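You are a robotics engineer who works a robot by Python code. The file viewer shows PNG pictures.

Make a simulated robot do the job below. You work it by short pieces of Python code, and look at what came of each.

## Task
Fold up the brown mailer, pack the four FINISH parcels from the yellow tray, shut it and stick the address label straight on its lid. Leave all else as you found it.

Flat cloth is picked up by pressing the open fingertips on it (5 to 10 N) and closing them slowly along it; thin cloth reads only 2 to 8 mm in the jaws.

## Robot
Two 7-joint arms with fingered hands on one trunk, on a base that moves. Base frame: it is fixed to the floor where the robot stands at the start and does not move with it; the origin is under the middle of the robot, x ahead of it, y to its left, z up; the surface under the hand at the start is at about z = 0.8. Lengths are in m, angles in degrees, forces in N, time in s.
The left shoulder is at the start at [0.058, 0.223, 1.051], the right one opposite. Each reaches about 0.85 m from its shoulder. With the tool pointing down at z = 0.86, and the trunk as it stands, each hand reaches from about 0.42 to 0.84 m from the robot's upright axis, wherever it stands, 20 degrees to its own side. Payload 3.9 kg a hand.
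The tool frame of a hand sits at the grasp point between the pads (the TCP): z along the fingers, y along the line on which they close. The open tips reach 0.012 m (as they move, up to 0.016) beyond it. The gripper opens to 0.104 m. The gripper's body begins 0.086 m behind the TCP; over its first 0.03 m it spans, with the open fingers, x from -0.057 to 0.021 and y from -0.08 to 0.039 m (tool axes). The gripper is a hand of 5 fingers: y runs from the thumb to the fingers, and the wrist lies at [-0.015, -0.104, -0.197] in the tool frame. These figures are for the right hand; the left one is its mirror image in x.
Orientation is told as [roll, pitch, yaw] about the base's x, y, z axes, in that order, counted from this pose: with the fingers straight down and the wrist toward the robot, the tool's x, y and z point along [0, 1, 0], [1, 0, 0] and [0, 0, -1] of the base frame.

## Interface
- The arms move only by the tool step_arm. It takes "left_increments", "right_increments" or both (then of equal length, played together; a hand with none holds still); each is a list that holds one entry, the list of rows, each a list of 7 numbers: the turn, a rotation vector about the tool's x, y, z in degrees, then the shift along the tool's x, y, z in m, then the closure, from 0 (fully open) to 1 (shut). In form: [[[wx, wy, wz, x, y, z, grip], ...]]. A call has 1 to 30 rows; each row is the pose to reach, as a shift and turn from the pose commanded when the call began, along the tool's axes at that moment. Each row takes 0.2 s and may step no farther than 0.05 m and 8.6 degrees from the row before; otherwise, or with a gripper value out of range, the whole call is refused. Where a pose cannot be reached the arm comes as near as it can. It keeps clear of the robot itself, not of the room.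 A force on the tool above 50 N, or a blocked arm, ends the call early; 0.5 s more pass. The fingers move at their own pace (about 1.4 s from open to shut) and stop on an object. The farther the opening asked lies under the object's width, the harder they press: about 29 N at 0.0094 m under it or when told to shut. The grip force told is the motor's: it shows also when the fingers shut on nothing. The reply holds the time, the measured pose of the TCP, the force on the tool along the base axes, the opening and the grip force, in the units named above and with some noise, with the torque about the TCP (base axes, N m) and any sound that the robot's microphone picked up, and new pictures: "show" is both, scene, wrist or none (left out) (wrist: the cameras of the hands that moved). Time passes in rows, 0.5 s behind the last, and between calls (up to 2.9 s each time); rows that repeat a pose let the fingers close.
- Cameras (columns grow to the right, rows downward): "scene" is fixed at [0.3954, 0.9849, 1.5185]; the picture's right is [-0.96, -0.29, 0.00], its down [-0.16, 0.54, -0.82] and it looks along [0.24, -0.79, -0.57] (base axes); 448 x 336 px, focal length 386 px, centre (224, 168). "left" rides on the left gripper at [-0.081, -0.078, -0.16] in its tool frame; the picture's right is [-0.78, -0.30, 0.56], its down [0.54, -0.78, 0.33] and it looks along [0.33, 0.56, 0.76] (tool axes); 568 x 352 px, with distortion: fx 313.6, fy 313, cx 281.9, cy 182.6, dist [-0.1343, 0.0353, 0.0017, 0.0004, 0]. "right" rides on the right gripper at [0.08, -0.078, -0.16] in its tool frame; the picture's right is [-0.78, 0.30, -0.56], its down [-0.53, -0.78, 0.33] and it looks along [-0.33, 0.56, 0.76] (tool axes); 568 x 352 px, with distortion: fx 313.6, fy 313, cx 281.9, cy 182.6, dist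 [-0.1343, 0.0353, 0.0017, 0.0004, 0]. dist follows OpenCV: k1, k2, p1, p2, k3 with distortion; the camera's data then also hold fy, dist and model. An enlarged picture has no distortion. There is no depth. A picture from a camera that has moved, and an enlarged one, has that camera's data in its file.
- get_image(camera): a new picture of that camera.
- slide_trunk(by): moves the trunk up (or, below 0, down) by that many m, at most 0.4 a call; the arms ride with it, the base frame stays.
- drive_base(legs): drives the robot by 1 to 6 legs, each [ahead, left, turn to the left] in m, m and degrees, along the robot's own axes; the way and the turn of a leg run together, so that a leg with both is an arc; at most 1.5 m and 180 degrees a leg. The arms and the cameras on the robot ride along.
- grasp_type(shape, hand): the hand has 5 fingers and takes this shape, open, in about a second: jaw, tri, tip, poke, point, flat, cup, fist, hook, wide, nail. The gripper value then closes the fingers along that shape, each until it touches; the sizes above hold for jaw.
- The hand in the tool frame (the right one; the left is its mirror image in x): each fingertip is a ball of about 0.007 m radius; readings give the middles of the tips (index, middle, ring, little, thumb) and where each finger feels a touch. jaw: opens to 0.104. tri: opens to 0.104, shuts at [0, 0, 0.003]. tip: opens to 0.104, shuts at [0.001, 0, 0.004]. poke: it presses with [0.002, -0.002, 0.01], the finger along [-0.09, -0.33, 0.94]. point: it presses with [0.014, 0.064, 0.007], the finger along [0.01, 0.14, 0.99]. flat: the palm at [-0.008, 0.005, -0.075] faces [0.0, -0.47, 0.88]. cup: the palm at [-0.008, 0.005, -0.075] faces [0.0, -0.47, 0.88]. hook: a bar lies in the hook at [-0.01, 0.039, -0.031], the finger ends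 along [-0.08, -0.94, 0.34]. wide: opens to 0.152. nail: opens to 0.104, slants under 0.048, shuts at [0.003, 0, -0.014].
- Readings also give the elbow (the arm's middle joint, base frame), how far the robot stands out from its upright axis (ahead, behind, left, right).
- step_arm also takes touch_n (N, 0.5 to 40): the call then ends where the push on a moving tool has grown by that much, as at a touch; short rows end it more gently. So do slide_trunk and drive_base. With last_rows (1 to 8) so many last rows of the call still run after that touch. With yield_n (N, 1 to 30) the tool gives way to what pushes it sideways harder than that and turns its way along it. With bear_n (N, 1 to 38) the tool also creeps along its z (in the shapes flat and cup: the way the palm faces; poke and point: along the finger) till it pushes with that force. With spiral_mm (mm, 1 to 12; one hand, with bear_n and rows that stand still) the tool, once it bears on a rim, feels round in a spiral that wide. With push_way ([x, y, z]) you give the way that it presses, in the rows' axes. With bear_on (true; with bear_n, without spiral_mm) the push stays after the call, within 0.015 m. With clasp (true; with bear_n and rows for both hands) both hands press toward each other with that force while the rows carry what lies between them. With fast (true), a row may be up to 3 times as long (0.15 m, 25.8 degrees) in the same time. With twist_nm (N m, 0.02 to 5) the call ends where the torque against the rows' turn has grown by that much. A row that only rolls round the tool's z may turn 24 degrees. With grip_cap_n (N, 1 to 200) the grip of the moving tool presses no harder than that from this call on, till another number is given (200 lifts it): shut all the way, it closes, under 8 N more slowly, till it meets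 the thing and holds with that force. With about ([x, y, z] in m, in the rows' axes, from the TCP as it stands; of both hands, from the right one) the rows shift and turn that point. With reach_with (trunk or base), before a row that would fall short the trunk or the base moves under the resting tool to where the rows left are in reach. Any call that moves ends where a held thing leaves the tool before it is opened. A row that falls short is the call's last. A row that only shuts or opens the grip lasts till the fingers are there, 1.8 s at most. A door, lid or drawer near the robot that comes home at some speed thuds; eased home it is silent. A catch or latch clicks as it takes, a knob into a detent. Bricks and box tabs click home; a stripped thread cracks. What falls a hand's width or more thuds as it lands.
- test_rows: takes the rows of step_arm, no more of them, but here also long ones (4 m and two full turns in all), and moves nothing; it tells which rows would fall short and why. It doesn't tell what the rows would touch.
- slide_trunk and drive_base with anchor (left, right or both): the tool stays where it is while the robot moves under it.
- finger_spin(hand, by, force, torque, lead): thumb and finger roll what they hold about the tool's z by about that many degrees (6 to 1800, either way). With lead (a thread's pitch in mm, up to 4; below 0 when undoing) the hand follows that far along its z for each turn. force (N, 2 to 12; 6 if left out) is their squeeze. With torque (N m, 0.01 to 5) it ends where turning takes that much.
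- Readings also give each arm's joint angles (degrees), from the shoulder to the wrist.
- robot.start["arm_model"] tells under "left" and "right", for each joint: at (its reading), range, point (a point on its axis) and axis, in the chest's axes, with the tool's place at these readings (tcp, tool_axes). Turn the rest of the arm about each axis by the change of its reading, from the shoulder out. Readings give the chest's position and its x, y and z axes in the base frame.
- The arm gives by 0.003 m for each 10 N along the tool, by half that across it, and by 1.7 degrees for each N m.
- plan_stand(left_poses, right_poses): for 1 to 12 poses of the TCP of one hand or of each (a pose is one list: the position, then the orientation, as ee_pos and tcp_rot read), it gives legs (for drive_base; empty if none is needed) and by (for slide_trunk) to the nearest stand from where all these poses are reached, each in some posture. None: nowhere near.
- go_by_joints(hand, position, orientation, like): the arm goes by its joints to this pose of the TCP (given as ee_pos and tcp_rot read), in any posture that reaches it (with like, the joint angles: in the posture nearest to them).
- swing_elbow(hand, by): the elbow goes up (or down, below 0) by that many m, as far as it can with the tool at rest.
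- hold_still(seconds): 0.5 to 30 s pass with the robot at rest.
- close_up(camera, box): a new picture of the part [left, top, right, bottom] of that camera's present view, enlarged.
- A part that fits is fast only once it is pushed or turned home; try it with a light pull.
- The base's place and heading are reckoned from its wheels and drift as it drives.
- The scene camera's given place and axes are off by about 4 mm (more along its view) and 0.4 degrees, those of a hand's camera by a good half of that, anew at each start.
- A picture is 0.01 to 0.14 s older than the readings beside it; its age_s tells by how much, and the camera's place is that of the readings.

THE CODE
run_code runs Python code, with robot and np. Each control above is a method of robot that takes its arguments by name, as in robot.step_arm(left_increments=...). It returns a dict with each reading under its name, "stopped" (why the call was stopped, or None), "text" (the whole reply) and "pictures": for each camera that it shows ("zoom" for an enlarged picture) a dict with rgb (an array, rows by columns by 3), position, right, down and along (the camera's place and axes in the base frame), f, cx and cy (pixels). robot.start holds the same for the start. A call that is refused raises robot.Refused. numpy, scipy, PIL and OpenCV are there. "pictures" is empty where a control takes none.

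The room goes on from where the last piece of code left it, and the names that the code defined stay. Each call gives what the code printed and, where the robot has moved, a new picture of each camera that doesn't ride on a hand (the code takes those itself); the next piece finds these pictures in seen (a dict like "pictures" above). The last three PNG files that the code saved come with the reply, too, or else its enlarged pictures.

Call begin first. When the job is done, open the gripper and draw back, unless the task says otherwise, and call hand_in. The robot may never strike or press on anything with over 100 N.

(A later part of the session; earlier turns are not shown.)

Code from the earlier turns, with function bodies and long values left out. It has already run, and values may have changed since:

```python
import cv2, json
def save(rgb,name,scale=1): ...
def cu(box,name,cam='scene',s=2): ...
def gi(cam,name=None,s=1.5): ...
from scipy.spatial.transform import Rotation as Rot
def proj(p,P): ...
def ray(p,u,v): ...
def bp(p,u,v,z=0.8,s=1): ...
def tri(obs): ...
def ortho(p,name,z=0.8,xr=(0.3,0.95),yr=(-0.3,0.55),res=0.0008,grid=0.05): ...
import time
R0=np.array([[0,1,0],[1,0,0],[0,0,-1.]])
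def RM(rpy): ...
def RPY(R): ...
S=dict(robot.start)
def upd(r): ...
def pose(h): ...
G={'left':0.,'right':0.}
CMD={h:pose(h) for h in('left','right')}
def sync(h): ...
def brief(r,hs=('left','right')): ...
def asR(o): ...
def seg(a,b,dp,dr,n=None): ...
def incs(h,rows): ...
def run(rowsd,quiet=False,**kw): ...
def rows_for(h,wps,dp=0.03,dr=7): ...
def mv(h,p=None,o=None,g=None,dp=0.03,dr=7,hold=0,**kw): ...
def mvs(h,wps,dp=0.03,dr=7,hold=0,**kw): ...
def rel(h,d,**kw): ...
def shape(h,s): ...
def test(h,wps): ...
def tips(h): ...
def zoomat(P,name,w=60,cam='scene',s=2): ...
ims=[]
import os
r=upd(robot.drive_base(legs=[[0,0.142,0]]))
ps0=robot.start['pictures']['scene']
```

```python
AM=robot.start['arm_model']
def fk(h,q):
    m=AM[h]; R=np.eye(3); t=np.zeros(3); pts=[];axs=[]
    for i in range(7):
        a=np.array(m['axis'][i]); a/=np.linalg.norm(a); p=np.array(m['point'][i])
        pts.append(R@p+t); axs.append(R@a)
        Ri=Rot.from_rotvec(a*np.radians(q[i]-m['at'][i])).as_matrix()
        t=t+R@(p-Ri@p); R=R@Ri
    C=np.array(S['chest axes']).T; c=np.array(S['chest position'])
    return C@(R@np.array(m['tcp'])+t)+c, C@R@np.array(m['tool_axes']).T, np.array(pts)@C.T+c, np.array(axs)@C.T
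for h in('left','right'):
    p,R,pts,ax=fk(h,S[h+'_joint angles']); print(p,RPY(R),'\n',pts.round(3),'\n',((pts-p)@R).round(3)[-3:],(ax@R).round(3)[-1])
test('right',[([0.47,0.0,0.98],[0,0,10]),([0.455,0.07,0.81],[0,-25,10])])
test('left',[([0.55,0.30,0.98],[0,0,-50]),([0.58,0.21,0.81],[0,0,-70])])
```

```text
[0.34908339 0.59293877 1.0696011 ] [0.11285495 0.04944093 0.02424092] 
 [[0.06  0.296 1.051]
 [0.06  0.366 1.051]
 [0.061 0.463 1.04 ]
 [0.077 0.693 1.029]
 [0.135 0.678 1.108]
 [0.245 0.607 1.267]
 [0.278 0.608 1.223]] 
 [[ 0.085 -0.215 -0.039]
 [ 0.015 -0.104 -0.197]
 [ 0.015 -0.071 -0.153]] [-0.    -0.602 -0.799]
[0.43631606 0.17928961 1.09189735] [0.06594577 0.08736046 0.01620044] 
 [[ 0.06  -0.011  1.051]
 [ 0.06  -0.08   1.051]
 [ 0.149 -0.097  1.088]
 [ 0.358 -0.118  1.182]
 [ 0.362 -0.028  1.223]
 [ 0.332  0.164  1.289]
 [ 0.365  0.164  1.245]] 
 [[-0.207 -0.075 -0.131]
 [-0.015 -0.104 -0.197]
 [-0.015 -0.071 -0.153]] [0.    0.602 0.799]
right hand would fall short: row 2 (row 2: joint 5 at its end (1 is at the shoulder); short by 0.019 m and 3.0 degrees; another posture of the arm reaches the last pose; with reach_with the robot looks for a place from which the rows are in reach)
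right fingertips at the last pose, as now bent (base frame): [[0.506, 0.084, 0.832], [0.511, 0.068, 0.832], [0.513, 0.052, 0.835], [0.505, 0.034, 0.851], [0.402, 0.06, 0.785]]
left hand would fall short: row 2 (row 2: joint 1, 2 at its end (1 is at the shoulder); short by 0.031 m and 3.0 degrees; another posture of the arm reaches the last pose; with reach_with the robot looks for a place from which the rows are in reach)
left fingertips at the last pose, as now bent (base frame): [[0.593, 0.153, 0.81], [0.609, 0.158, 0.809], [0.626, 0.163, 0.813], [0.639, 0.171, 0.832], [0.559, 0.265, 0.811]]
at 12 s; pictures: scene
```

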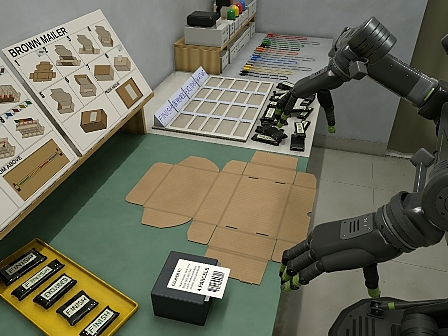

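```python
def _rod(a,th):
    K=np.array([[0,-a[2],a[1]],[a[2],0,-a[0]],[-a[1],a[0],0]]); return np.eye(3)+np.sin(th)*K+(1-np.cos(th))*K@K
_M={h:dict(a=np.array(AM[h]['axis'])/np.linalg.norm(AM[h]['axis'],axis=1)[:,None],p=np.array(AM[h]['point']),at=np.array(AM[h]['at']),rg=np.array(AM[h]['range']),tcp=np.array(AM[h]['tcp']),T=np.array(AM[h]['tool_axes']).T) for h in AM}
def fk(h,q,ch=None):
    m=_M[h]; R=np.eye(3); t=np.zeros(3); pts=[];axs=[]
    for i in range(7):
        a=m['a'][i]; p=m['p'][i]; pts.append(R@p+t); axs.append(R@a)
        Ri=_rod(a,np.radians(q[i]-m['at'][i])); t=t+R@(p-Ri@p); R=R@Ri
    c,C=ch if ch else (np.array(S['chest position']),np.array(S['chest axes']).T)
    return C@(R@m['tcp']+t)+c, C@R@m['T'], np.array(pts)@C.T+c, np.array(axs)@C.T
def ik(h,p,o,q0,it=60,ch=None,center=0.15):
    R=asR(o); q=np.array(q0,float); rg=_M[h]['rg']; mid=rg.mean(1); hw=(rg[:,1]-rg[:,0])/2
    for k in range(it):
        pc,Rc,pts,ax=fk(h,q,ch); e=np.r_[np.array(p)-pc,0.3*cv2.Rodrigues(R@Rc.T)[0].ravel()]
        J=np.vstack([np.cross(ax,pc-pts).T,0.3*ax.T])
        Ji=J.T@np.linalg.inv(J@J.T+1e-4*np.eye(6)); dq=Ji@e
        u=(q-mid)/hw; 
        if k<it-8: dq+=(np.eye(7)-Ji@J)@(-center*u**5*3)
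        m=np.abs(dq).max(); 
        if m>0.35: dq*=0.35/m
        q=np.clip(q+np.degrees(dq),rg[:,0],rg[:,1])
    return q,np.linalg.norm(e),np.min(np.minimum(q-rg[:,0],rg[:,1]-q))
def iks(h,p,o,n=16,ch=None,show=True):
    rg=_M[h]['rg']; rs=np.random.RandomState(0); out=[]
    for i in range(n):
        q,e,m=ik(h,p,o,rg[:,0]+rs.rand(7)*(rg[:,1]-rg[:,0]),ch=ch)
        if e<2e-3 and not any(np.abs(q-x[0]).max()<25 for x in out): out.append((q,m))
    out.sort(key=lambda x:-x[1])
    if show:
        print(h,p,o if np.ndim(o)==1 else RPY(o).round())
        for q,m in out: print('   ',q.round().astype(int).tolist(),'margin %.0f'%m,'elbow',fk(h,q,ch)[2][3].round(2))
    return out
t=time.time()
iks('right',[0.455,0.07,0.81],[0,-25,10]);iks('right',[0.455,0.07,0.81],[0,0,30]);iks('right',[0.58,0.07,0.81],[0,0,70]);iks('right',[0.58,0.07,0.81],[0,0,0]);
iks('right',[0.58,0.07,0.81],[0,0,90]);iks('right',[0.58,-0.1,0.81],[35,0,90]);iks('right',[0.75,0.0,0.81],[0,0,60]);
iks('left',[0.58,0.21,0.81],[0,0,-70]);iks('left',[0.58,0.21,0.81],[0,0,0]);print(time.time()-t)
```

```text
right [0.455, 0.07, 0.81] [0, -25, 10]
    [21, 14, -35, 137, -11, -84, 29] margin 7 elbow [ 0.14 -0.15  0.74]
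    [47, 35, -62, 137, -3, -88, 62] margin 7 elbow [ 0.24 -0.25  0.84]
right [0.455, 0.07, 0.81] [0, 0, 30]
    [80, 43, -77, 125, 49, -74, 52] margin 19 elbow [ 0.3  -0.29  0.97]
    [97, 43, -96, 125, -128, 64, -119] margin 19 elbow [ 0.31 -0.29  1.04]
    [-55, 146, 51, 125, -129, 44, -99] margin 1 elbow [ 0.32 -0.25  1.16]
right [0.58, 0.07, 0.81] [0, 0, 70]
    [78, 30, -62, 82, 84, -69, -27] margin 46 elbow [ 0.33 -0.23  0.95]
    [104, 33, -104, 82, -66, 45, 149] margin 23 elbow [ 0.35 -0.24  1.07]
right [0.58, 0.07, 0.81] [0, 0, 0]
    [104, 28, -103, 99, -126, 69, -99] margin 38 elbow [ 0.36 -0.22  1.07]
    [75, 25, -65, 99, 36, -89, 61] margin 26 elbow [ 0.34 -0.2   0.93]
right [0.58, 0.07, 0.81] [0, 0, 90]
    [95, 29, -91, 70, -62, 63, 123] margin 49 elbow [ 0.36 -0.22  1.03]
    [81, 26, -64, 70, 97, -77, -52] margin 38 elbow [ 0.35 -0.21  0.96]
right [0.58, -0.1, 0.81] [35, 0, 90]
right [0.75, 0.0, 0.81] [0, 0, 60]
left [0.58, 0.21, 0.81] [0, 0, -70]
    [78, 29, -63, 82, 84, -69, -26] margin 46 elbow [0.34 0.51 0.95]
    [104, 32, -105, 82, -66, 44, 149] margin 23 elbow [0.35 0.52 1.07]
left [0.58, 0.21, 0.81] [0, 0, 0]
    [104, 27, -103, 99, -125, 69, -98] margin 39 elbow [0.36 0.5  1.07]
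    [75, 25, -66, 99, 36, -89, 62] margin 26 elbow [0.34 0.49 0.93]
5.0178022384643555
at 12 s; pictures: none, as the robot has not moved
```

```python
def gbj(h,p,o,like):
    o=o if np.ndim(o)==1 else RPY(o)
    r=upd(robot.go_by_joints(hand=h,position=[float(x) for x in p],orientation=[float(x) for x in o],like=[float(x) for x in like])); sync(h); brief(r,[h]); print(S[h+'_joint angles'],S[h+'_elbow']); return r
QB=[75,30,-62,99,50,-85,30]
q,e,m=ik('right',[0.52,-0.05,1.03],[0,-10,30],QB); print(q.round(),e,m)
gbj('right',[0.52,-0.05,1.03],[0,-10,30],q)
q,e,m=ik('left',[0.52,0.36,1.03],[0,-10,-30],QB); print(q.round(),e,m)
gbj('left',[0.52,0.36,1.03],[0,-10,-30],q)
```

```text
[105.  59. -66. 112.  83. -72.  26.] 3.447170978769293e-16 31.897595129225053
t=19 stop=None
 R p=[0.5207, -0.0497, 1.0297] r=[0.1, -10.0, 29.9] F=[-0.5, -0.1, -0.1] op=0.0960 gf=0.0
[104.5, 58.6, -66.5, 111.9, 83.5, -71.8, 25.6] [0.2431, -0.3482, 1.0761]
[102.  62. -64. 111.  85. -72.  21.] 2.5438405243138006e-16 33.203236402520545
t=24 stop=None
 L p=[0.5195, 0.3599, 1.03] r=[-0.1, -9.8, -30.1] F=[-0.8, 0.6, 0.0] op=0.1036 gf=0.1
[103.6, 61.3, -63.5, 110.9, 86.0, -73.2, 21.7] [0.2319, 0.6446, 1.0647]
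at 24 s; pictures: scene
```

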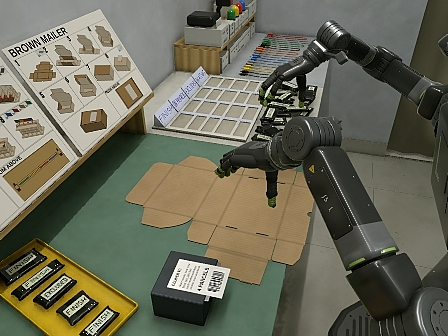

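```python
pl=gi('left'); pr=gi('right')
save(np.hstack([pl['rgb'],pr['rgb']]),'a.png')
ortho(pl,'b.png',z=0.803,xr=(0.35,0.95),yr=(-0.2,0.55));ortho(pr,'c.png',z=0.803,xr=(0.35,0.95),yr=(-0.2,0.55));
```

```text
at 26 s; pictures: a.png, b.png, c.png
```

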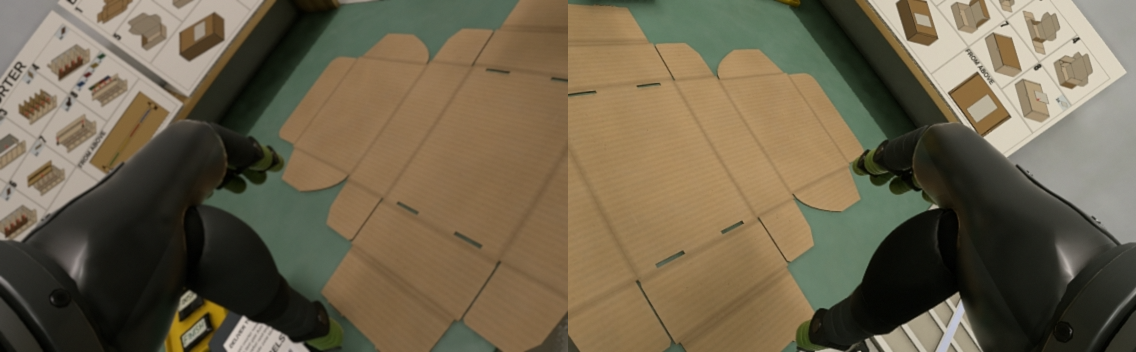

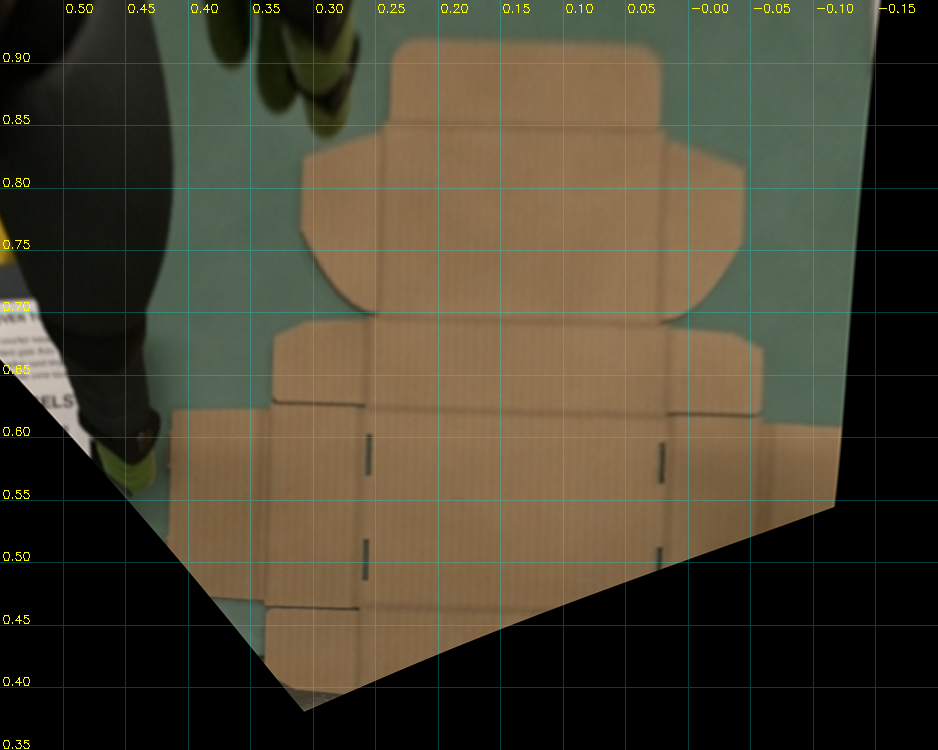

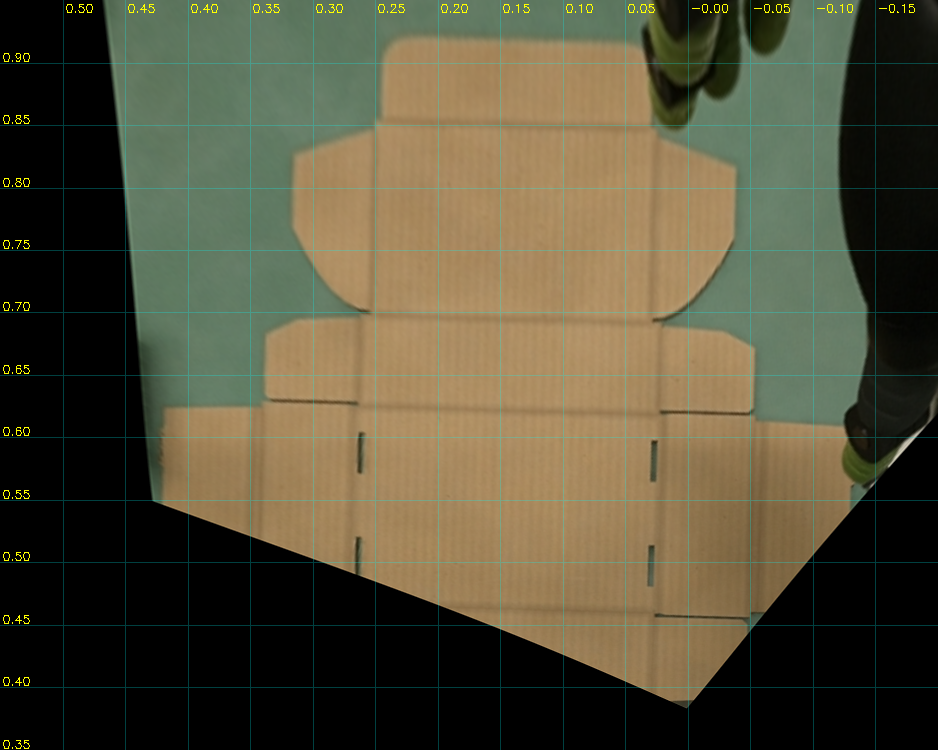

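```python
SL=np.array([[0.587,0.258,0.803],[0.503,0.260,0.803],[0.581,0.024,0.803],[0.497,0.026,0.803]])
def slot_obs(p):
    out=[]; H,W=p['rgb'].shape[:2]
    for i,P in enumerate(SL):
        res=0.0004; xs=np.arange(-0.03,0.03,res); ys=np.arange(-0.02,0.02,res)
        X,Y=np.meshgrid(xs,ys,indexing='ij'); Q=np.stack([X+P[0],Y+P[1],X*0+P[2]],-1); uv=proj(p,Q).astype(np.float32)
        if uv.min()<1 or uv[...,0].max()>W-2 or uv[...,1].max()>H-2 or ((P-p['position'])@p['along'])<0.05: continue
        im=cv2.remap(p['rgb'].astype(np.float32)[...,0],uv[...,0],uv[...,1],cv2.INTER_LINEAR)
        med=np.median(im); d=np.clip((med-im)/med-0.2,0,1)
        if med<60: continue
        n,lab,st,ce=cv2.connectedComponentsWithStats((d>0).astype(np.uint8))
        if n<2: continue
        k=1+np.argmax(st[1:,4]); x,y,w,hh,a=st[k]
        if not(0.027<hh*res<0.038 and w*res<0.012): continue
        wt=np.minimum(d,0.15)*(lab==k); C=(Q*wt[...,None]).sum((0,1))/wt.sum()
        out.append((i,proj(p,C),C))
    return out
OBS=[]
def grab(cam):
    p=gi(cam); o=slot_obs(p); OBS.append((cam,p,o)); print(cam,[(i,C[:2].round(4).tolist()) for i,uv,C in o])
grab('left');grab('right');grab('scene')
for (x,dy,z,pi,ya) in [(0.47,0.16,0.95,0,10),(0.46,0.20,1.0,-10,0),(0.55,0.16,0.93,0,55),(0.6,0.14,0.98,10,80),(0.5,0.22,0.9,-15,40)]:
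    run({'right':rows_for('right',[([x,0.143-dy,z],[0,pi,ya])]),'left':rows_for('left',[([x,0.143+dy,z+0.02],[0,pi,-ya])])},quiet=True)
    robot.hold_still(seconds=0.5)
    grab('left');grab('right')
brief(upd(robot.hold_still(seconds=0.5)))
```

```text
left [(0, [0.5863, 0.2555]), (1, [0.5023, 0.2579]), (2, [0.5792, 0.0207])]
right [(0, [0.5882, 0.262]), (2, [0.5815, 0.0272]), (3, [0.4983, 0.0295])]
scene [(0, [0.5951, 0.2502]), (1, [0.5109, 0.2525]), (2, [0.5895, 0.0129])]
left [(0, [0.5888, 0.2561]), (1, [0.5046, 0.2584]), (2, [0.5818, 0.0218])]
right [(2, [0.5827, 0.027]), (3, [0.4993, 0.0292])]
left [(0, [0.5882, 0.2576]), (1, [0.5036, 0.26])]
right [(2, [0.5806, 0.027]), (3, [0.4975, 0.0291])]
left [(0, [0.5847, 0.2568]), (1, [0.5011, 0.2592]), (2, [0.578, 0.0217]), (3, [0.4942, 0.0246])]
right [(0, [0.5872, 0.262]), (1, [0.5039, 0.264]), (2, [0.5813, 0.0277]), (3, [0.4982, 0.0301])]
left [(0, [0.5858, 0.2579]), (1, [0.4997, 0.2604]), (2, [0.58, 0.0242]), (3, [0.4932, 0.0267])]
right [(0, [0.5882, 0.2608]), (1, [0.5032, 0.2629]), (2, [0.5823, 0.0272]), (3, [0.4981, 0.0296])]
left [(0, [0.5854, 0.2569]), (1, [0.5019, 0.2593]), (2, [0.5791, 0.0228]), (3, [0.4954, 0.0255])]
right [(0, [0.5877, 0.2603]), (2, [0.5814, 0.0267]), (3, [0.498, 0.0288])]
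t=40 stop=None
 L p=[0.5007, 0.3624, 0.9197] r=[0.4, -15.1, -39.9] F=[0.9, 0.1, -0.2] op=0.1036 gf=0.1
 R p=[0.4995, -0.0774, 0.9008] r=[0.2, -14.9, 40.3] F=[0.0, 0.2, -0.4] op=0.0960 gf=0.1
  | left_mean force: [-0.22, -0.24, -0.09]
  | right_mean force: [-0.31, 0.13, -0.05]
at 40 s; pictures: scene
```

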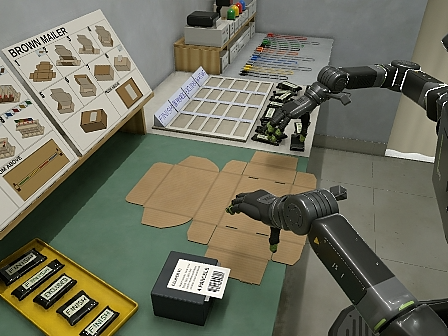

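```python
mv('left',[0.58,0.205,0.84],[0,0,-70],0.4)
r=mv('left',[0.58,0.205,0.795],dp=0.004,touch_n=2.5)
print(tips('left'))
r=upd(robot.hold_still(seconds=0.6)); print(r['text'])
```

```text
t=45 stop=None
 L p=[0.5829, 0.2049, 0.8412] r=[0.0, -0.2, -69.7] F=[-1.1, -0.1, -0.7] op=0.0610 gf=0.0
  | left joints allow a turn about the tool's z of: [80.0, -190.0]
t=47 stop=stopped in row 9 (left hand): the force on the tool changed by as much as was asked; the commanded pose now lies on the row's line, as far along as the tool got
 L p=[0.5819, 0.2043, 0.816] r=[0.0, -0.2, -69.7] F=[-0.2, 0.5, 0.4] op=0.0610 gf=0.1
  | left_touch: [-, [0.0081, 0.0372, 0.0124], -, -, -]
  | left joints allow a turn about the tool's z of: [70.0, -190.0]
  | stopped in row 9 (left hand): the force on the tool changed by as much as was asked; the commanded pose now lies on the row's line, as far along as the tool got
[[0.5897 0.1658 0.8122]
 [0.605  0.1725 0.8118]
 [0.6205 0.1767 0.8162]
 [0.6361 0.1809 0.8291]
 [0.5688 0.2405 0.8129]]
clock: 47.8
left_ee_pos: [0.5821, 0.2055, 0.8147]
left_tcp_rot: [0.1, -0.3, -69.7]
left_wrist_force: [-0.1, -0.6, 1.6]
left_mean force: [-0.26, 0.17, 0.93]
left_torque: [-0.01, -0.02, 0.0]
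left_opening: 0.0609
left_grasp_force: 0.0
left_shape: jaw
left_fingertips: [[-0.006, 0.0388, 0.0039], [0.0106, 0.0378, 0.0043], [0.0266, 0.0393, -0.0001], [0.0427, 0.0408, -0.013], [0.0003, -0.0385, 0.003]]
left_touch: [-, [0.0077, 0.0381, 0.012], -, -, -]
left_joint angles: [85.5, 31.3, -74.5, 81.3, 91.8, -61.6, -25.2]
left_elbow: [0.3398, 0.5211, 0.9863]
right_ee_pos: [0.4979, -0.0789, 0.9006]
right_tcp_rot: [0.2, -14.9, 40.3]
right_wrist_force: [0.0, -0.8, 0.1]
right_mean force: [0.11, -0.17, 0.18]
right_torque: [0.0, 0.0, 0.0]
right_opening: 0.096
right_grasp_force: 0.2
right_shape: jaw
right_fingertips: [[0.0064, 0.0563, 0.0023], [-0.0112, 0.0594, 0.0042], [-0.0266, 0.0602, 0.0012], [-0.0431, 0.0557, -0.0179], [0.0, -0.0594, 0.0009]]
right_joint angles: [85.7, 73.5, -71.2, 120.0, 83.3, -45.1, 7.7]
right_elbow: [0.1658, -0.3891, 1.0326]
trunk travel left (down, up): [-0.175, 0.216]
robot x, y, heading: [0.0016, 0.1427, -0.2]
stands out: [0.649, 0.423, 0.451, 0.604]
chest position: [0.0208, 0.1419, 1.0571]
chest axes: [[0.9858, 0.0002, -0.1677], [-0.0001, 1.0, 0.0008], [0.1677, -0.0008, 0.9858]]
at 48 s; pictures: scene
```

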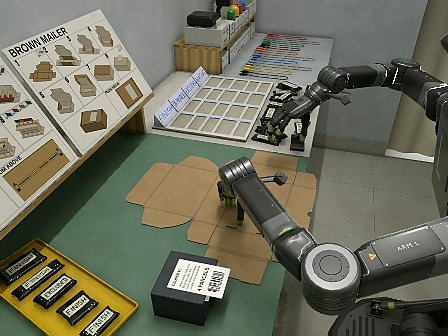

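```python
from scipy.optimize import least_squares
CAL={c:np.zeros(6) for c in('left','right','scene')}
def camaxes(p): return np.stack([p['right'],p['down'],p['along']],1)
def applycal(p,x,base=None):
    A=camaxes(p); B=A if base is None else base
    dR=B@Rot.from_rotvec(x[:3]).as_matrix()@B.T; A2=dR@A
    q=dict(p); q['position']=p['position']+B@x[3:]; q['right'],q['down'],q['along']=A2.T; return q
def resid(v):
    sl=np.c_[v[:8].reshape(4,2),np.full(4,0.803)]; c=dict(zip(('left','right','scene'),v[8:].reshape(3,6))); e=[]
    for cam,p,o in OBS:
        q=applycal(p,c[cam])
        for i,uv,C in o: e+=list((proj(q,sl[i])-uv)/0.7)
    for k in c:
        s=1.6 if k=='scene' else 0.7
        e+=list(c[k][:3]/np.radians(0.4*s))+list(c[k][3:]/(0.004*s))
    return np.array(e)
sol=least_squares(resid,np.r_[SL[:,:2].ravel(),np.zeros(18)],x_scale=0.001)
SL[:,:2]=sol.x[:8].reshape(4,2); print(SL.round(4)); 
for k,x in zip(('left','right','scene'),sol.x[8:].reshape(3,6)): CAL[k]=x; print(k,np.degrees(x[:3]).round(2),x[3:].round(4))
print(np.sqrt(np.mean(sol.fun[:-18]**2))*0.7)
def gi(cam,name=None,s=1.5):
    p=applycal(robot.get_image(camera=cam)['pictures'][cam],CAL[cam])
    if name: save(p['rgb'],name,s)
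    return p
def cu(box,name,cam='scene',s=2):
    B=camaxes(robot.get_image(camera=cam)['pictures'][cam])
    p=robot.close_up(camera=cam,box=box)['pictures']['zoom']
    if name: save(p['rgb'],name,s)
    return applycal(p,CAL[cam],B)
def press(h,f,n=6):
    return run({h:[(CMD[h][0],CMD[h][1],G[h])]*n},bear_n=f,bear_on=True)
press('left',8)
shape('right','tip')
def tipto(h,k,P,o):
    R=asR(o); off=np.array(S[h+'_fingertips'][k]) if isinstance(k,int) else np.array(k); return np.array(P)-R@off
o=[0,-25,0]
test('right',[(tipto('right',4,[0.36,0.05,0.86],o),o),(tipto('right',4,[0.37,0.05,0.785],o),o),(tipto('right',4,[0.41,0.05,0.785],o),o)])
o=[0,-20,25]
test('right',[(tipto('right',4,[0.36,0.05,0.86],o),o),(tipto('right',4,[0.37,0.05,0.785],o),o),(tipto('right',4,[0.41,0.05,0.785],o),o)])
```

```text
[[0.5873 0.2601 0.803 ]
 [0.5032 0.2622 0.803 ]
 [0.5813 0.0268 0.803 ]
 [0.4977 0.0292 0.803 ]]
left [-0.21 -0.13 -0.1 ] [-0.001   0.0018  0.0015]
right [-0.04  0.07 -0.02] [-0.0009  0.0002  0.0001]
scene [-0.36  0.17 -0.1 ] [ 0.0016  0.0016 -0.0004]
0.5110072251048784
t=51 stop=None
 L p=[0.5822, 0.2039, 0.815] r=[0.1, -0.3, -70.0] F=[-0.9, -1.8, 7.7] op=0.0609 gf=0.1
  | left_mean force: [-0.68, -0.79, 6.44]
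  | left_touch: [-, [0.0076, 0.0367, 0.0125], -, -, [-0.0038, -0.0436, 0.0109]]
  | right_mean force: [-0.12, -0.1, -0.08]
  | left joints allow a turn about the tool's z of: [70.0, -190.0]
right hand would fall short: row 1, 2 (row 1: joint 4 at its end (1 is at the shoulder); short by 0.065 m and 17.0 degrees; another posture of the arm reaches the last pose; with reach_with the robot looks for a place from which the rows are in reach)
right fingertips at the last pose, as now bent (base frame): [[0.515, 0.049, 0.834], [0.44, 0.04, 0.849], [0.434, 0.024, 0.854], [0.43, 0.013, 0.859], [0.409, 0.049, 0.786]]
right hand would fall short: row 1, 2 (row 1: joint 4 at its end (1 is at the shoulder); short by 0.033 m and 3.0 degrees; another posture of the arm reaches the last pose; with reach_with the robot looks for a place from which the rows are in reach)
right fingertips at the last pose, as now bent (base frame): [[0.508, 0.096, 0.825], [0.446, 0.057, 0.846], [0.447, 0.04, 0.851], [0.449, 0.028, 0.857], [0.409, 0.049, 0.786]]
at 52 s; pictures: scene
```

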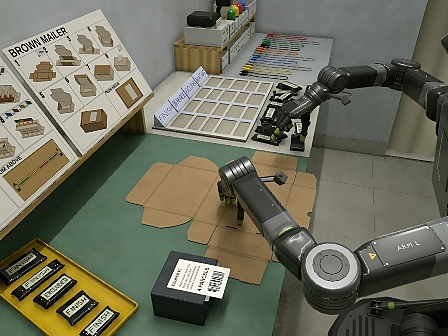

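```python
BC=SL.mean(0); BY=np.radians(-1.45)
def B(u,v,z): return np.array([BC[0]+u*np.cos(BY)-v*np.sin(BY),BC[1]+u*np.sin(BY)+v*np.cos(BY),z])
r=upd(robot.slide_trunk(by=0.09,anchor='both')); brief(r); print(S['chest position'],S['chest axes']); sync('right');sync('left')
for o in ([0,-35,0],[0,-35,15],[0,-30,25]):
    test('right',[(tipto('right',4,[0.35,0.08,0.84],o),o),(tipto('right',4,[0.37,0.08,0.78],o),o),(tipto('right',4,[0.41,0.08,0.775],o),o),(tipto('right',4,[0.43,0.08,0.85],o),o),(tipto('right',4,[0.50,0.08,0.85],o),o)])
```

```text
t=56 stop=None
 L p=[0.5841, 0.2042, 0.8153] r=[0.1, -0.2, -69.9] F=[-0.8, -0.2, 8.1] op=0.0568 gf=1.0
 R p=[0.4986, -0.0793, 0.9002] r=[0.2, -14.9, 40.3] F=[-0.4, 0.7, -0.3] op=0.0969 gf=0.0
  | left_touch: [[-0.0089, 0.0388, 0.0115], [0.0072, 0.0353, 0.012], -, -, [-0.0043, -0.0389, 0.011]]
[-0.0105, 0.1423, 1.1481] [[0.9981, 0.0, -0.062], [0.0001, 1.0, 0.0011], [0.062, -0.0011, 0.9981]]
every row is in reach
right fingertips at the last pose, as now bent (base frame): [[0.597, 0.082, 0.917], [0.519, 0.073, 0.922], [0.511, 0.057, 0.926], [0.507, 0.046, 0.931], [0.501, 0.082, 0.85]]
every row is in reach
right fingertips at the last pose, as now bent (base frame): [[0.594, 0.107, 0.917], [0.521, 0.078, 0.922], [0.518, 0.06, 0.926], [0.516, 0.048, 0.931], [0.501, 0.082, 0.85]]
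every row is in reach
right fingertips at the last pose, as now bent (base frame): [[0.593, 0.125, 0.908], [0.527, 0.084, 0.92], [0.527, 0.066, 0.925], [0.528, 0.055, 0.931], [0.501, 0.082, 0.85]]
at 56 s; pictures: scene
```

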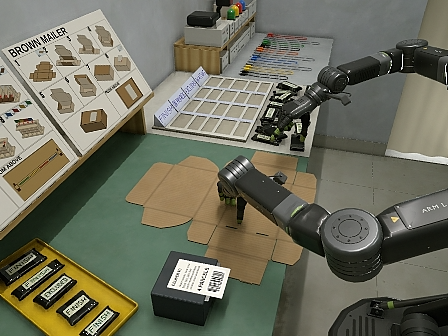

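```python
o=[0,-35,0]; V=-0.085
def fw_tip(th,v=V):
    t=np.radians(th); e=np.array([-np.cos(t),np.sin(t)]); n=np.array([-np.sin(t),-np.cos(t)])
    a=np.array([-0.080,0.8015])+0.072*e+np.array([0.0025,-0.020])
    b=np.array([-0.080,0.8015])+0.054*e+0.0095*n
    w=np.clip((th-35)/25,0,1); q=a*(1-w)+b*w
    return B(q[0],v,q[1])
TH=np.array(S['right_fingertips'][4])
mvs('right',[(tipto('right',TH,[0.35,0.06,0.86],o),o),(tipto('right',TH,[0.345,0.06,0.825],o),o)])
mvs('right',[(tipto('right',TH,[0.375,0.06,0.782],o),o),(tipto('right',TH,[0.385,0.06,0.777],o),o)],dp=0.01,touch_n=4)
for th in (5,15,30,45):
    mv('right',tipto('right',TH,fw_tip(th),o),o,dp=0.006,hold=3)
gi('left','a.png');gi('right','b.png');
```

```text
t=61 stop=None
 R p=[0.3932, 0.0625, 0.8613] r=[-0.2, -35.4, 0.3] F=[0.7, 0.2, -0.4] op=0.0969 gf=0.1
  | left_touch: [[-0.0089, 0.0381, 0.0125], [0.0081, 0.0367, 0.0118], -, -, [-0.0042, -0.0392, 0.0117]]
  | right joints allow a turn about the tool's z of: [80.0, -270.0]
t=64 stop=None
 R p=[0.4343, 0.062, 0.8132] r=[-0.3, -35.3, 0.4] F=[0.3, -0.6, -0.2] op=0.0969 gf=0.0
  | left_touch: [[-0.0089, 0.0389, 0.012], [0.0078, 0.0373, 0.0118], -, -, [-0.0038, -0.0391, 0.0115]]
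  | right joints allow a turn about the tool's z of: [90.0, -120.0]
t=65 stop=None
 R p=[0.4396, 0.0656, 0.824] r=[-0.3, -35.4, 0.4] F=[-1.9, -0.4, -0.9] op=0.0951 gf=0.1
  | left_mean force: [0.82, -0.44, 7.95]
  | left_touch: [[-0.0089, 0.0392, 0.0131], [0.0073, 0.0372, 0.0117], -, -, [-0.0041, -0.0393, 0.0111]]
  | right_mean force: [-1.66, -1.35, -1.7]
  | right_touch: [-, -, -, -, [0.0001, -0.0513, -0.0149]]
  | right joints allow a turn about the tool's z of: [80.0, -120.0]
t=67 stop=None
 R p=[0.4404, 0.0638, 0.8337] r=[-0.3, -35.3, 0.5] F=[-1.8, -2.3, -2.9] op=0.0966 gf=0.1
  | left_mean force: [1.55, -1.13, 8.93]
  | left_touch: [[-0.0092, 0.0398, 0.012], -, -, -, [-0.0024, -0.0393, 0.0109]]
  | right_mean force: [-3.43, -1.86, -2.56]
  | right_touch: [-, -, -, -, [0.0014, -0.0505, -0.0127]]
  | right joints allow a turn about the tool's z of: [80.0, -120.0]
t=68 stop=None
 R p=[0.4496, 0.0627, 0.853] r=[-0.4, -35.3, 0.6] F=[-1.5, -2.4, -2.2] op=0.0944 gf=0.1
  | left_mean force: [3.01, -0.61, 9.59]
  | left_touch: [[-0.0089, 0.0399, 0.0119], -, -, -, [-0.0017, -0.039, 0.0111]]
  | right_mean force: [-3.84, -2.29, -2.55]
  | right_touch: [-, -, -, -, [-0.0001, -0.0503, -0.0144]]
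  | right joints allow a turn about the tool's z of: [80.0, -110.0]
t=70 stop=None
 R p=[0.4604, 0.0634, 0.8668] r=[-0.5, -35.2, 0.8] F=[-4.0, -3.0, -2.6] op=0.0937 gf=0.0
  | left_mean force: [4.14, 0.36, 9.34]
  | left_touch: [[-0.0101, 0.0405, 0.0118], -, -, -, [-0.0001, -0.0397, 0.011]]
  | right_mean force: [-4.47, -3.07, -2.22]
  | right_touch: [-, -, -, -, [0.0018, -0.0506, -0.0149]]
  | right joints allow a turn about the tool's z of: [80.0, -110.0]
at 71 s; pictures: scene, a.png, b.png
```

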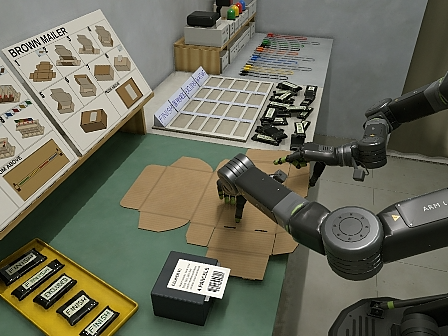

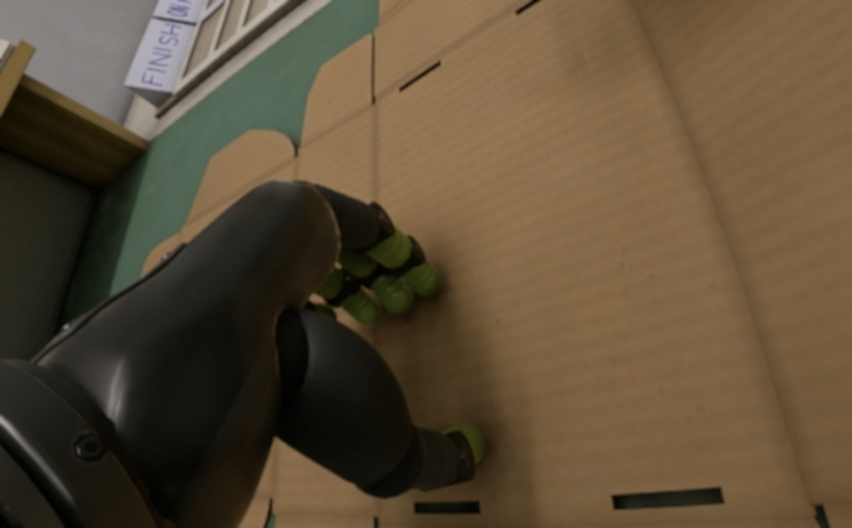

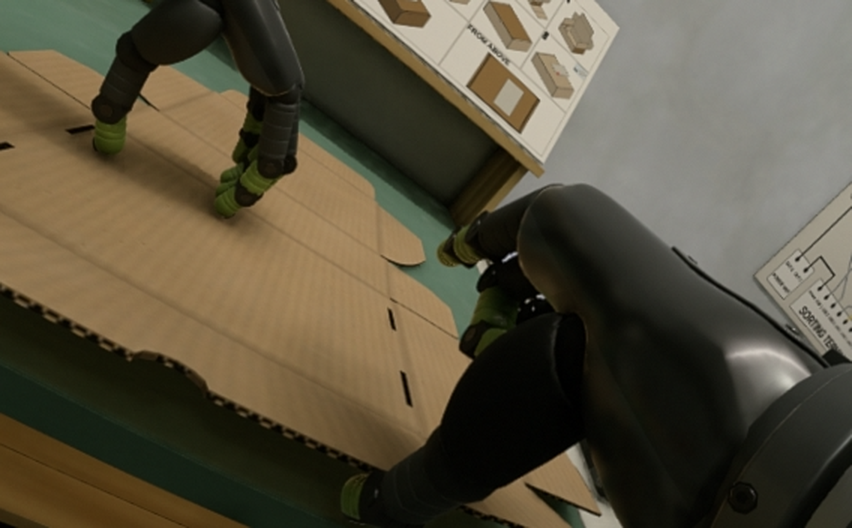

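```python
p=cu([110,135,330,300],'a.png'); ortho(p,'b.png',z=0.803,xr=(0.35,0.95),yr=(-0.2,0.55));
```

```text
at 73 s; pictures: a.png, b.png
```

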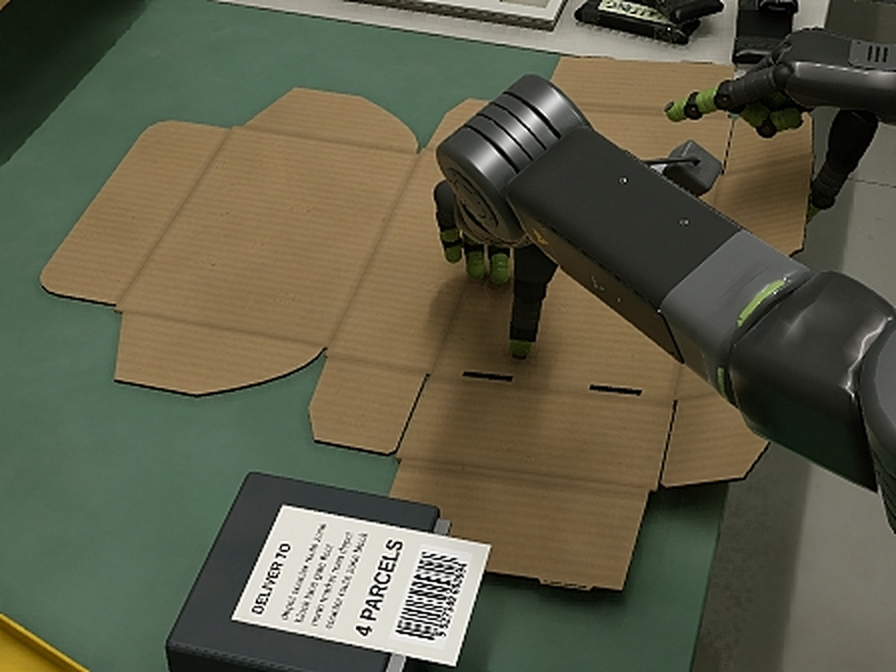

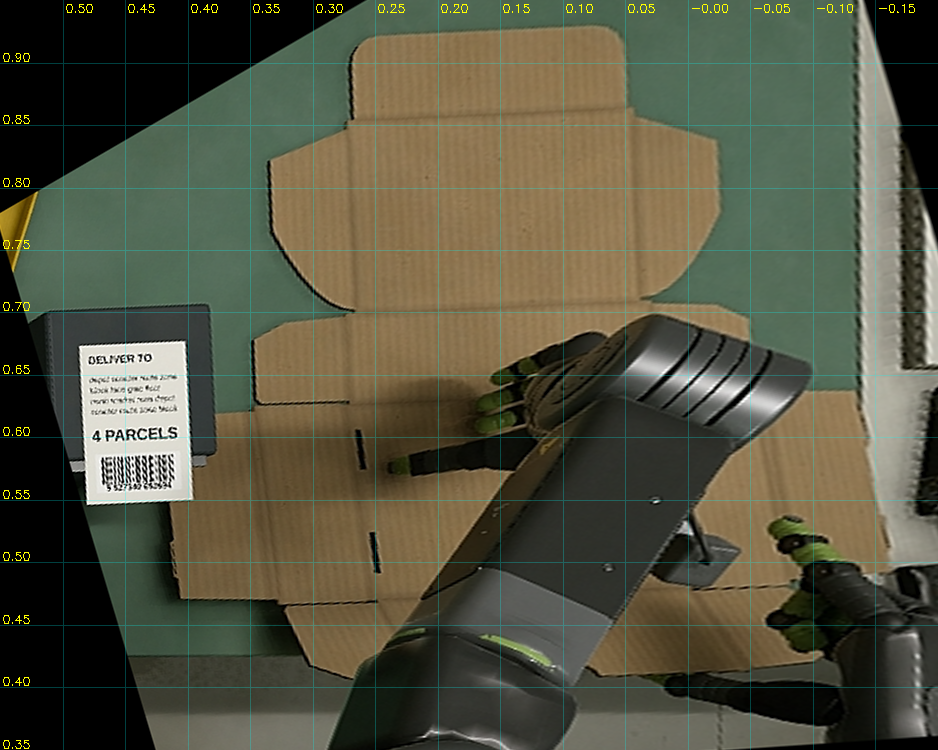

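```python
for th in (30,15):
    mv('right',tipto('right',TH,fw_tip(th)-[0.002,0,0],o),o,dp=0.006,hold=3)
mv('right',tipto('right',TH,[0.38,0.06,0.78],o),o,dp=0.006,hold=3)
p=cu([110,135,330,300],'a.png'); ortho(p,'b.png',z=0.803,xr=(0.35,0.95),yr=(-0.2,0.55)); gi('right','c.png');
```

```text
t=76 stop=None
 R p=[0.4471, 0.0644, 0.8515] r=[-0.2, -35.3, 0.3] F=[0.2, -0.3, -1.9] op=0.0928 gf=0.0
  | left_mean force: [2.13, 0.12, 5.08]
  | left_touch: [[-0.009, 0.0399, 0.0124], -, -, -, [-0.0012, -0.041, 0.0107]]
  | right_mean force: [-0.51, -0.22, -1.64]
  | right_touch: [-, -, -, -, [0.0019, -0.0501, -0.0001]]
  | right joints allow a turn about the tool's z of: [80.0, -110.0]
t=78 stop=None
 R p=[0.4404, 0.0652, 0.8348] r=[-0.2, -35.3, 0.3] F=[0.1, 0.5, 0.2] op=0.1023 gf=0.1
  | left_mean force: [1.79, 1.1, 7.83]
  | left_touch: [[-0.0092, 0.0402, 0.0117], [0.0079, 0.0368, 0.0118], -, -, [-0.0014, -0.0422, 0.0116]]
  | right_mean force: [0.08, 0.04, 0.24]
  | right joints allow a turn about the tool's z of: [80.0, -120.0]
t=79 stop=None
 R p=[0.4286, 0.0612, 0.8139] r=[-0.2, -35.2, 0.3] F=[-0.5, 0.3, -0.2] op=0.1020 gf=0.1
  | left_mean force: [1.71, 0.56, 8.08]
  | left_touch: [[-0.0085, 0.0395, 0.0116], [0.0084, 0.037, 0.0125], -, -, [-0.0019, -0.0423, 0.0112]]
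  | right_mean force: [-0.19, -0.07, 0.09]
  | right joints allow a turn about the tool's z of: [90.0, -120.0]
at 79 s; pictures: scene, a.png, b.png, c.png
```

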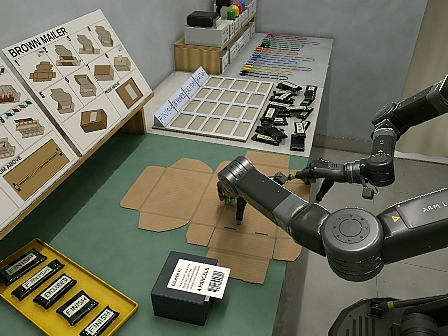

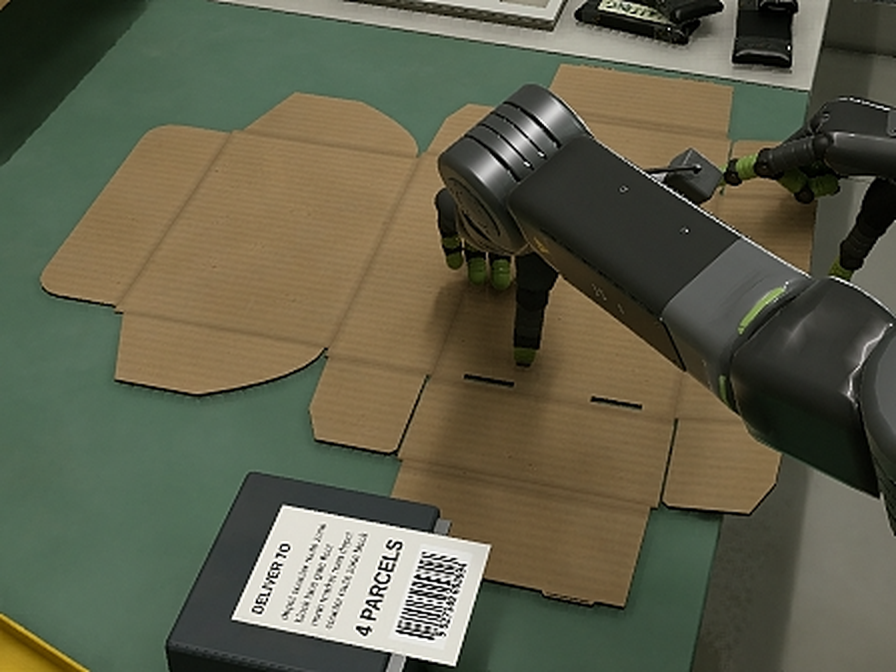

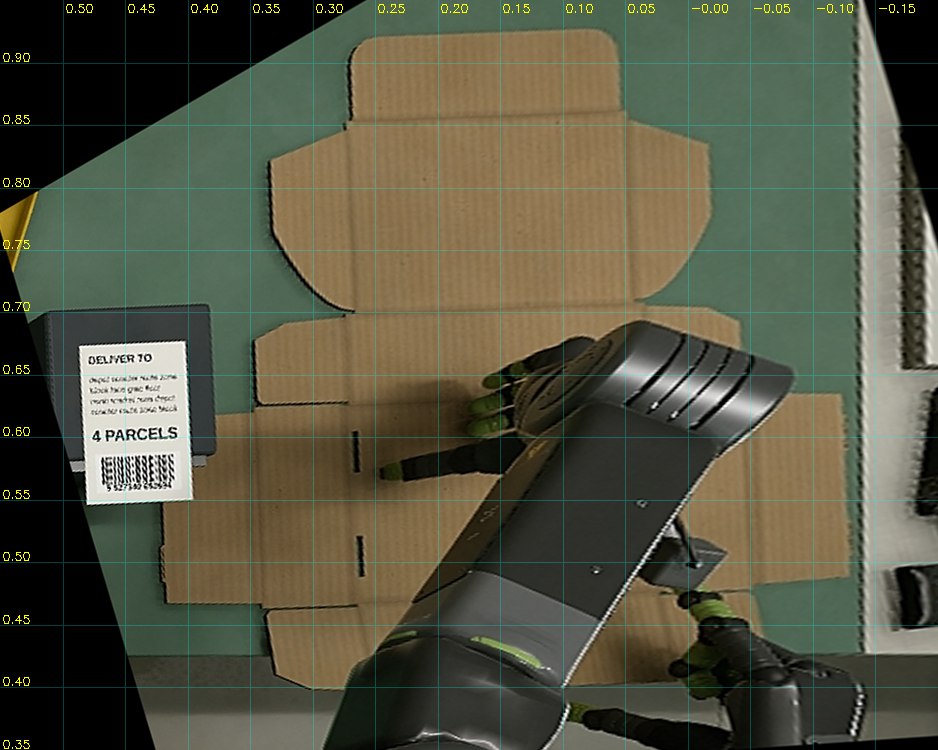

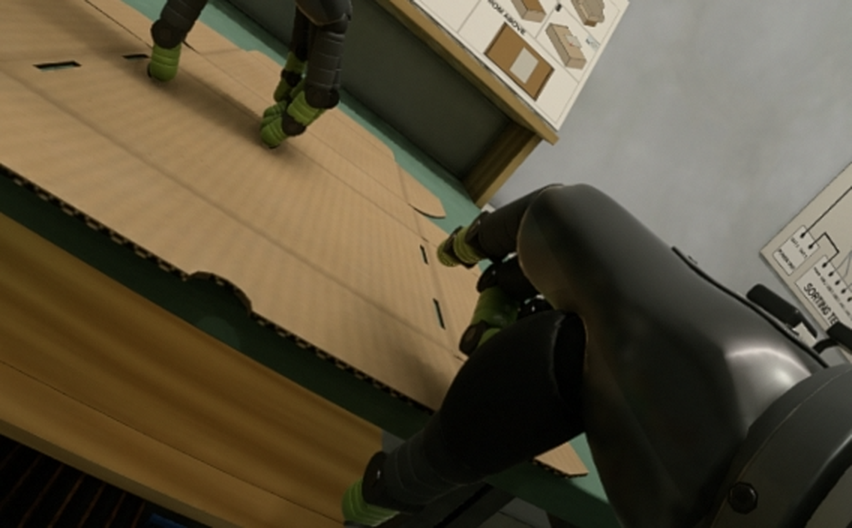

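```python
SLU=np.array([[0.042,0.1166],[-0.042,0.1166],[0.042,-0.1166],[-0.042,-0.1166]])
def setB(x,y,yaw):
    global BC,BY,SL
    BC=np.array([x,y,0.803]); BY=np.radians(yaw); SL=np.array([B(u,v,0.803) for u,v in SLU])
def fitB(pts):  # list of ((u,v),(x,y))
    U=np.array([a for a,b in pts],float); X=np.array([b[:2] for a,b in pts],float)
    u=U-U.mean(0); x=X-X.mean(0); th=np.arctan2((u[:,0]*x[:,1]-u[:,1]*x[:,0]).sum(),(u*x).sum())
    R=np.array([[np.cos(th),-np.sin(th)],[np.sin(th),np.cos(th)]]); c=X.mean(0)-R@U.mean(0)
    setB(c[0],c[1],np.degrees(th)); print('B',c.round(4),round(np.degrees(th),2),'res',np.linalg.norm(U@R.T+c-X,axis=1).round(4))
def locB(cams=('left','right','scene')):
    pts=[]
    for c in cams:
        p=gi(c) if c!='scene' else zoomat(BC,None,160)
        o=slot_obs(p); pts+=[(SLU[i],C) for i,uv,C in o]; print(c,[i for i,_,_ in o],end='; ')
    if len(set(tuple(a) for a,b in pts))>=2: fitB(pts)
    else: print('not found')
rel('left',[0,0,0.05],dp=0.015)
mv('left',[0.52,0.2,0.9],[0,0,-80],0)
setB(0.551,0.147,2.5); locB()
```

```text
t=81 stop=None
 L p=[0.5825, 0.2051, 0.8595] r=[0.1, -0.1, -69.8] F=[-0.5, 0.2, -0.1] op=0.0604 gf=0.1
  | left joints allow a turn about the tool's z of: [50.0, -170.0]
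t=82 stop=None
 L p=[0.5187, 0.2008, 0.8953] r=[0.3, -0.1, -79.6] F=[0.3, 0.4, 0.2] op=0.0977 gf=0.0
  | left joints allow a turn about the tool's z of: [130.0, -200.0]
left []; right [0, 2, 3]; scene [0, 1]; B [0.5525 0.1468] 2.55 res [0.0006 0.0011 0.0005 0.001  0.0009]
at 82 s; pictures: scene, 108_zoom.png
```

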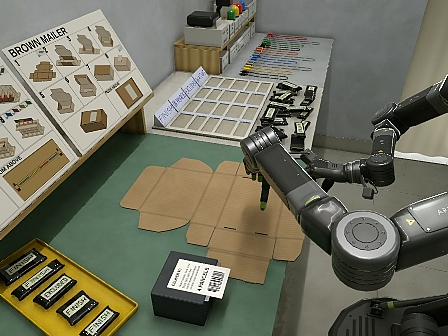

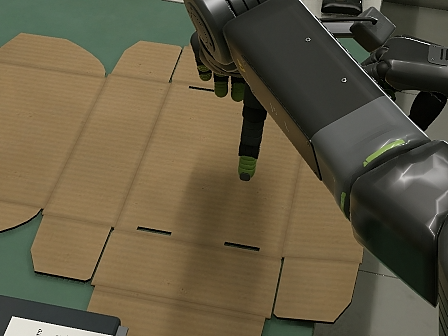

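```python
mv('left',B(-0.030,0.035,0.835),[0,0,-85],0.1,quiet=True)
mv('left',B(-0.030,0.035,0.805),dp=0.004,touch_n=4,quiet=True)
press('left',18,8)
V=-0.07
def fw_tip(th,v=V):
    t=np.radians(th); e=np.array([-np.cos(t),np.sin(t)]); n=np.array([-np.sin(t),-np.cos(t)])
    a=np.array([-0.080,0.8015])+0.072*e+np.array([0.0015,-0.019])
    b=np.array([-0.080,0.8015])+0.056*e+0.0105*n
    w=np.clip((th-35)/25,0,1); q=a*(1-w)+b*w
    return B(q[0],v,q[1])
def short(r,h,tag=''):
    print(tag,h[0],np.round(S[h+'_ee_pos'],4).tolist(),'F',r.get(h+'_mean force',r[h+'_wrist_force']),r.get(h+'_touch'),r['stopped'] or '',r.get('sound',''))
o=[0,-35,0]
for th in (5,15,30,45,60,75,90):
    r=mv('right',tipto('right',TH,fw_tip(th),o),o,dp=0.006,hold=3,quiet=True); short(r,'right',th); print('     L',r['left_mean force'])
    if r['stopped']: break
p=cu([180,135,330,290],'a.png'); gi('right','b.png'); gi('left','c.png');
```

```text
t=85 stop=stopped in row 6 (left hand): the force on the tool changed by as much as was asked; the commanded pose now lies on the row's line, as far along as the tool got
 L p=[0.5187, 0.1808, 0.8138] r=[0.1, -0.5, -84.9] F=[-0.1, 0.4, 1.2] op=0.0925 gf=0.1
  | left_touch: [-, [0.0076, 0.0564, 0.012], -, -, -]
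  | left joints allow a turn about the tool's z of: [70.0, -220.0]
  | stopped in row 6 (left hand): the force on the tool changed by as much as was asked; the commanded pose now lies on the row's line, as far along as the tool got
t=87 stop=None
 L p=[0.5193, 0.1805, 0.8123] r=[0.5, -1.3, -84.9] F=[-2.3, 4.0, 19.3] op=0.0909 gf=0.1
  | left_mean force: [-0.99, 2.16, 14.86]
  | left_touch: [-, [0.009, 0.0549, 0.0124], -, -, [-0.001, -0.0582, 0.0094]]
  | right_mean force: [-0.09, 0.18, -0.09]
  | left joints allow a turn about the tool's z of: [70.0, -210.0]
5 r [0.4518, 0.0717, 0.8245] F [-3.27, -0.92, -0.73] [None, None, None, None, [0.002, -0.0459, -0.0172]]  
     L [-0.92, 4.27, 18.03]
15 r [0.454, 0.073, 0.8366] F [-2.88, -0.71, -1.73] [None, None, None, None, [0.001, -0.0484, -0.0161]]  
     L [-0.91, 3.68, 18.27]
30 r [0.4626, 0.0731, 0.8541] F [-1.91, -0.27, -2.96] [None, None, None, None, [0.0009, -0.0515, -0.0138]]  
     L [-0.56, 3.0, 17.8]
45 r [0.474, 0.074, 0.8697] F [-3.57, -1.03, -1.87] [None, None, None, None, [0.0011, -0.0514, -0.0136]]  
     L [0.43, 1.79, 17.33]
60 r [0.4848, 0.0732, 0.8794] F [-3.11, -0.74, -1.99] [None, None, None, None, [0.0004, -0.0507, -0.0107]]  
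     L [0.66, 1.08, 16.95]
75 r [0.4967, 0.0751, 0.8874] F [-2.84, -0.86, -3.82] [None, None, None, None, [-0.0009, -0.0536, -0.0001]]  
     L [0.27, 0.86, 17.15]
90 r [0.5114, 0.0747, 0.8923] F [-4.05, -0.46, -3.23] [None, None, None, None, [0.0011, -0.0552, 0.0032]]  
     L [0.45, 0.86, 17.37]
at 99 s; pictures: scene, a.png, b.png, c.png
```

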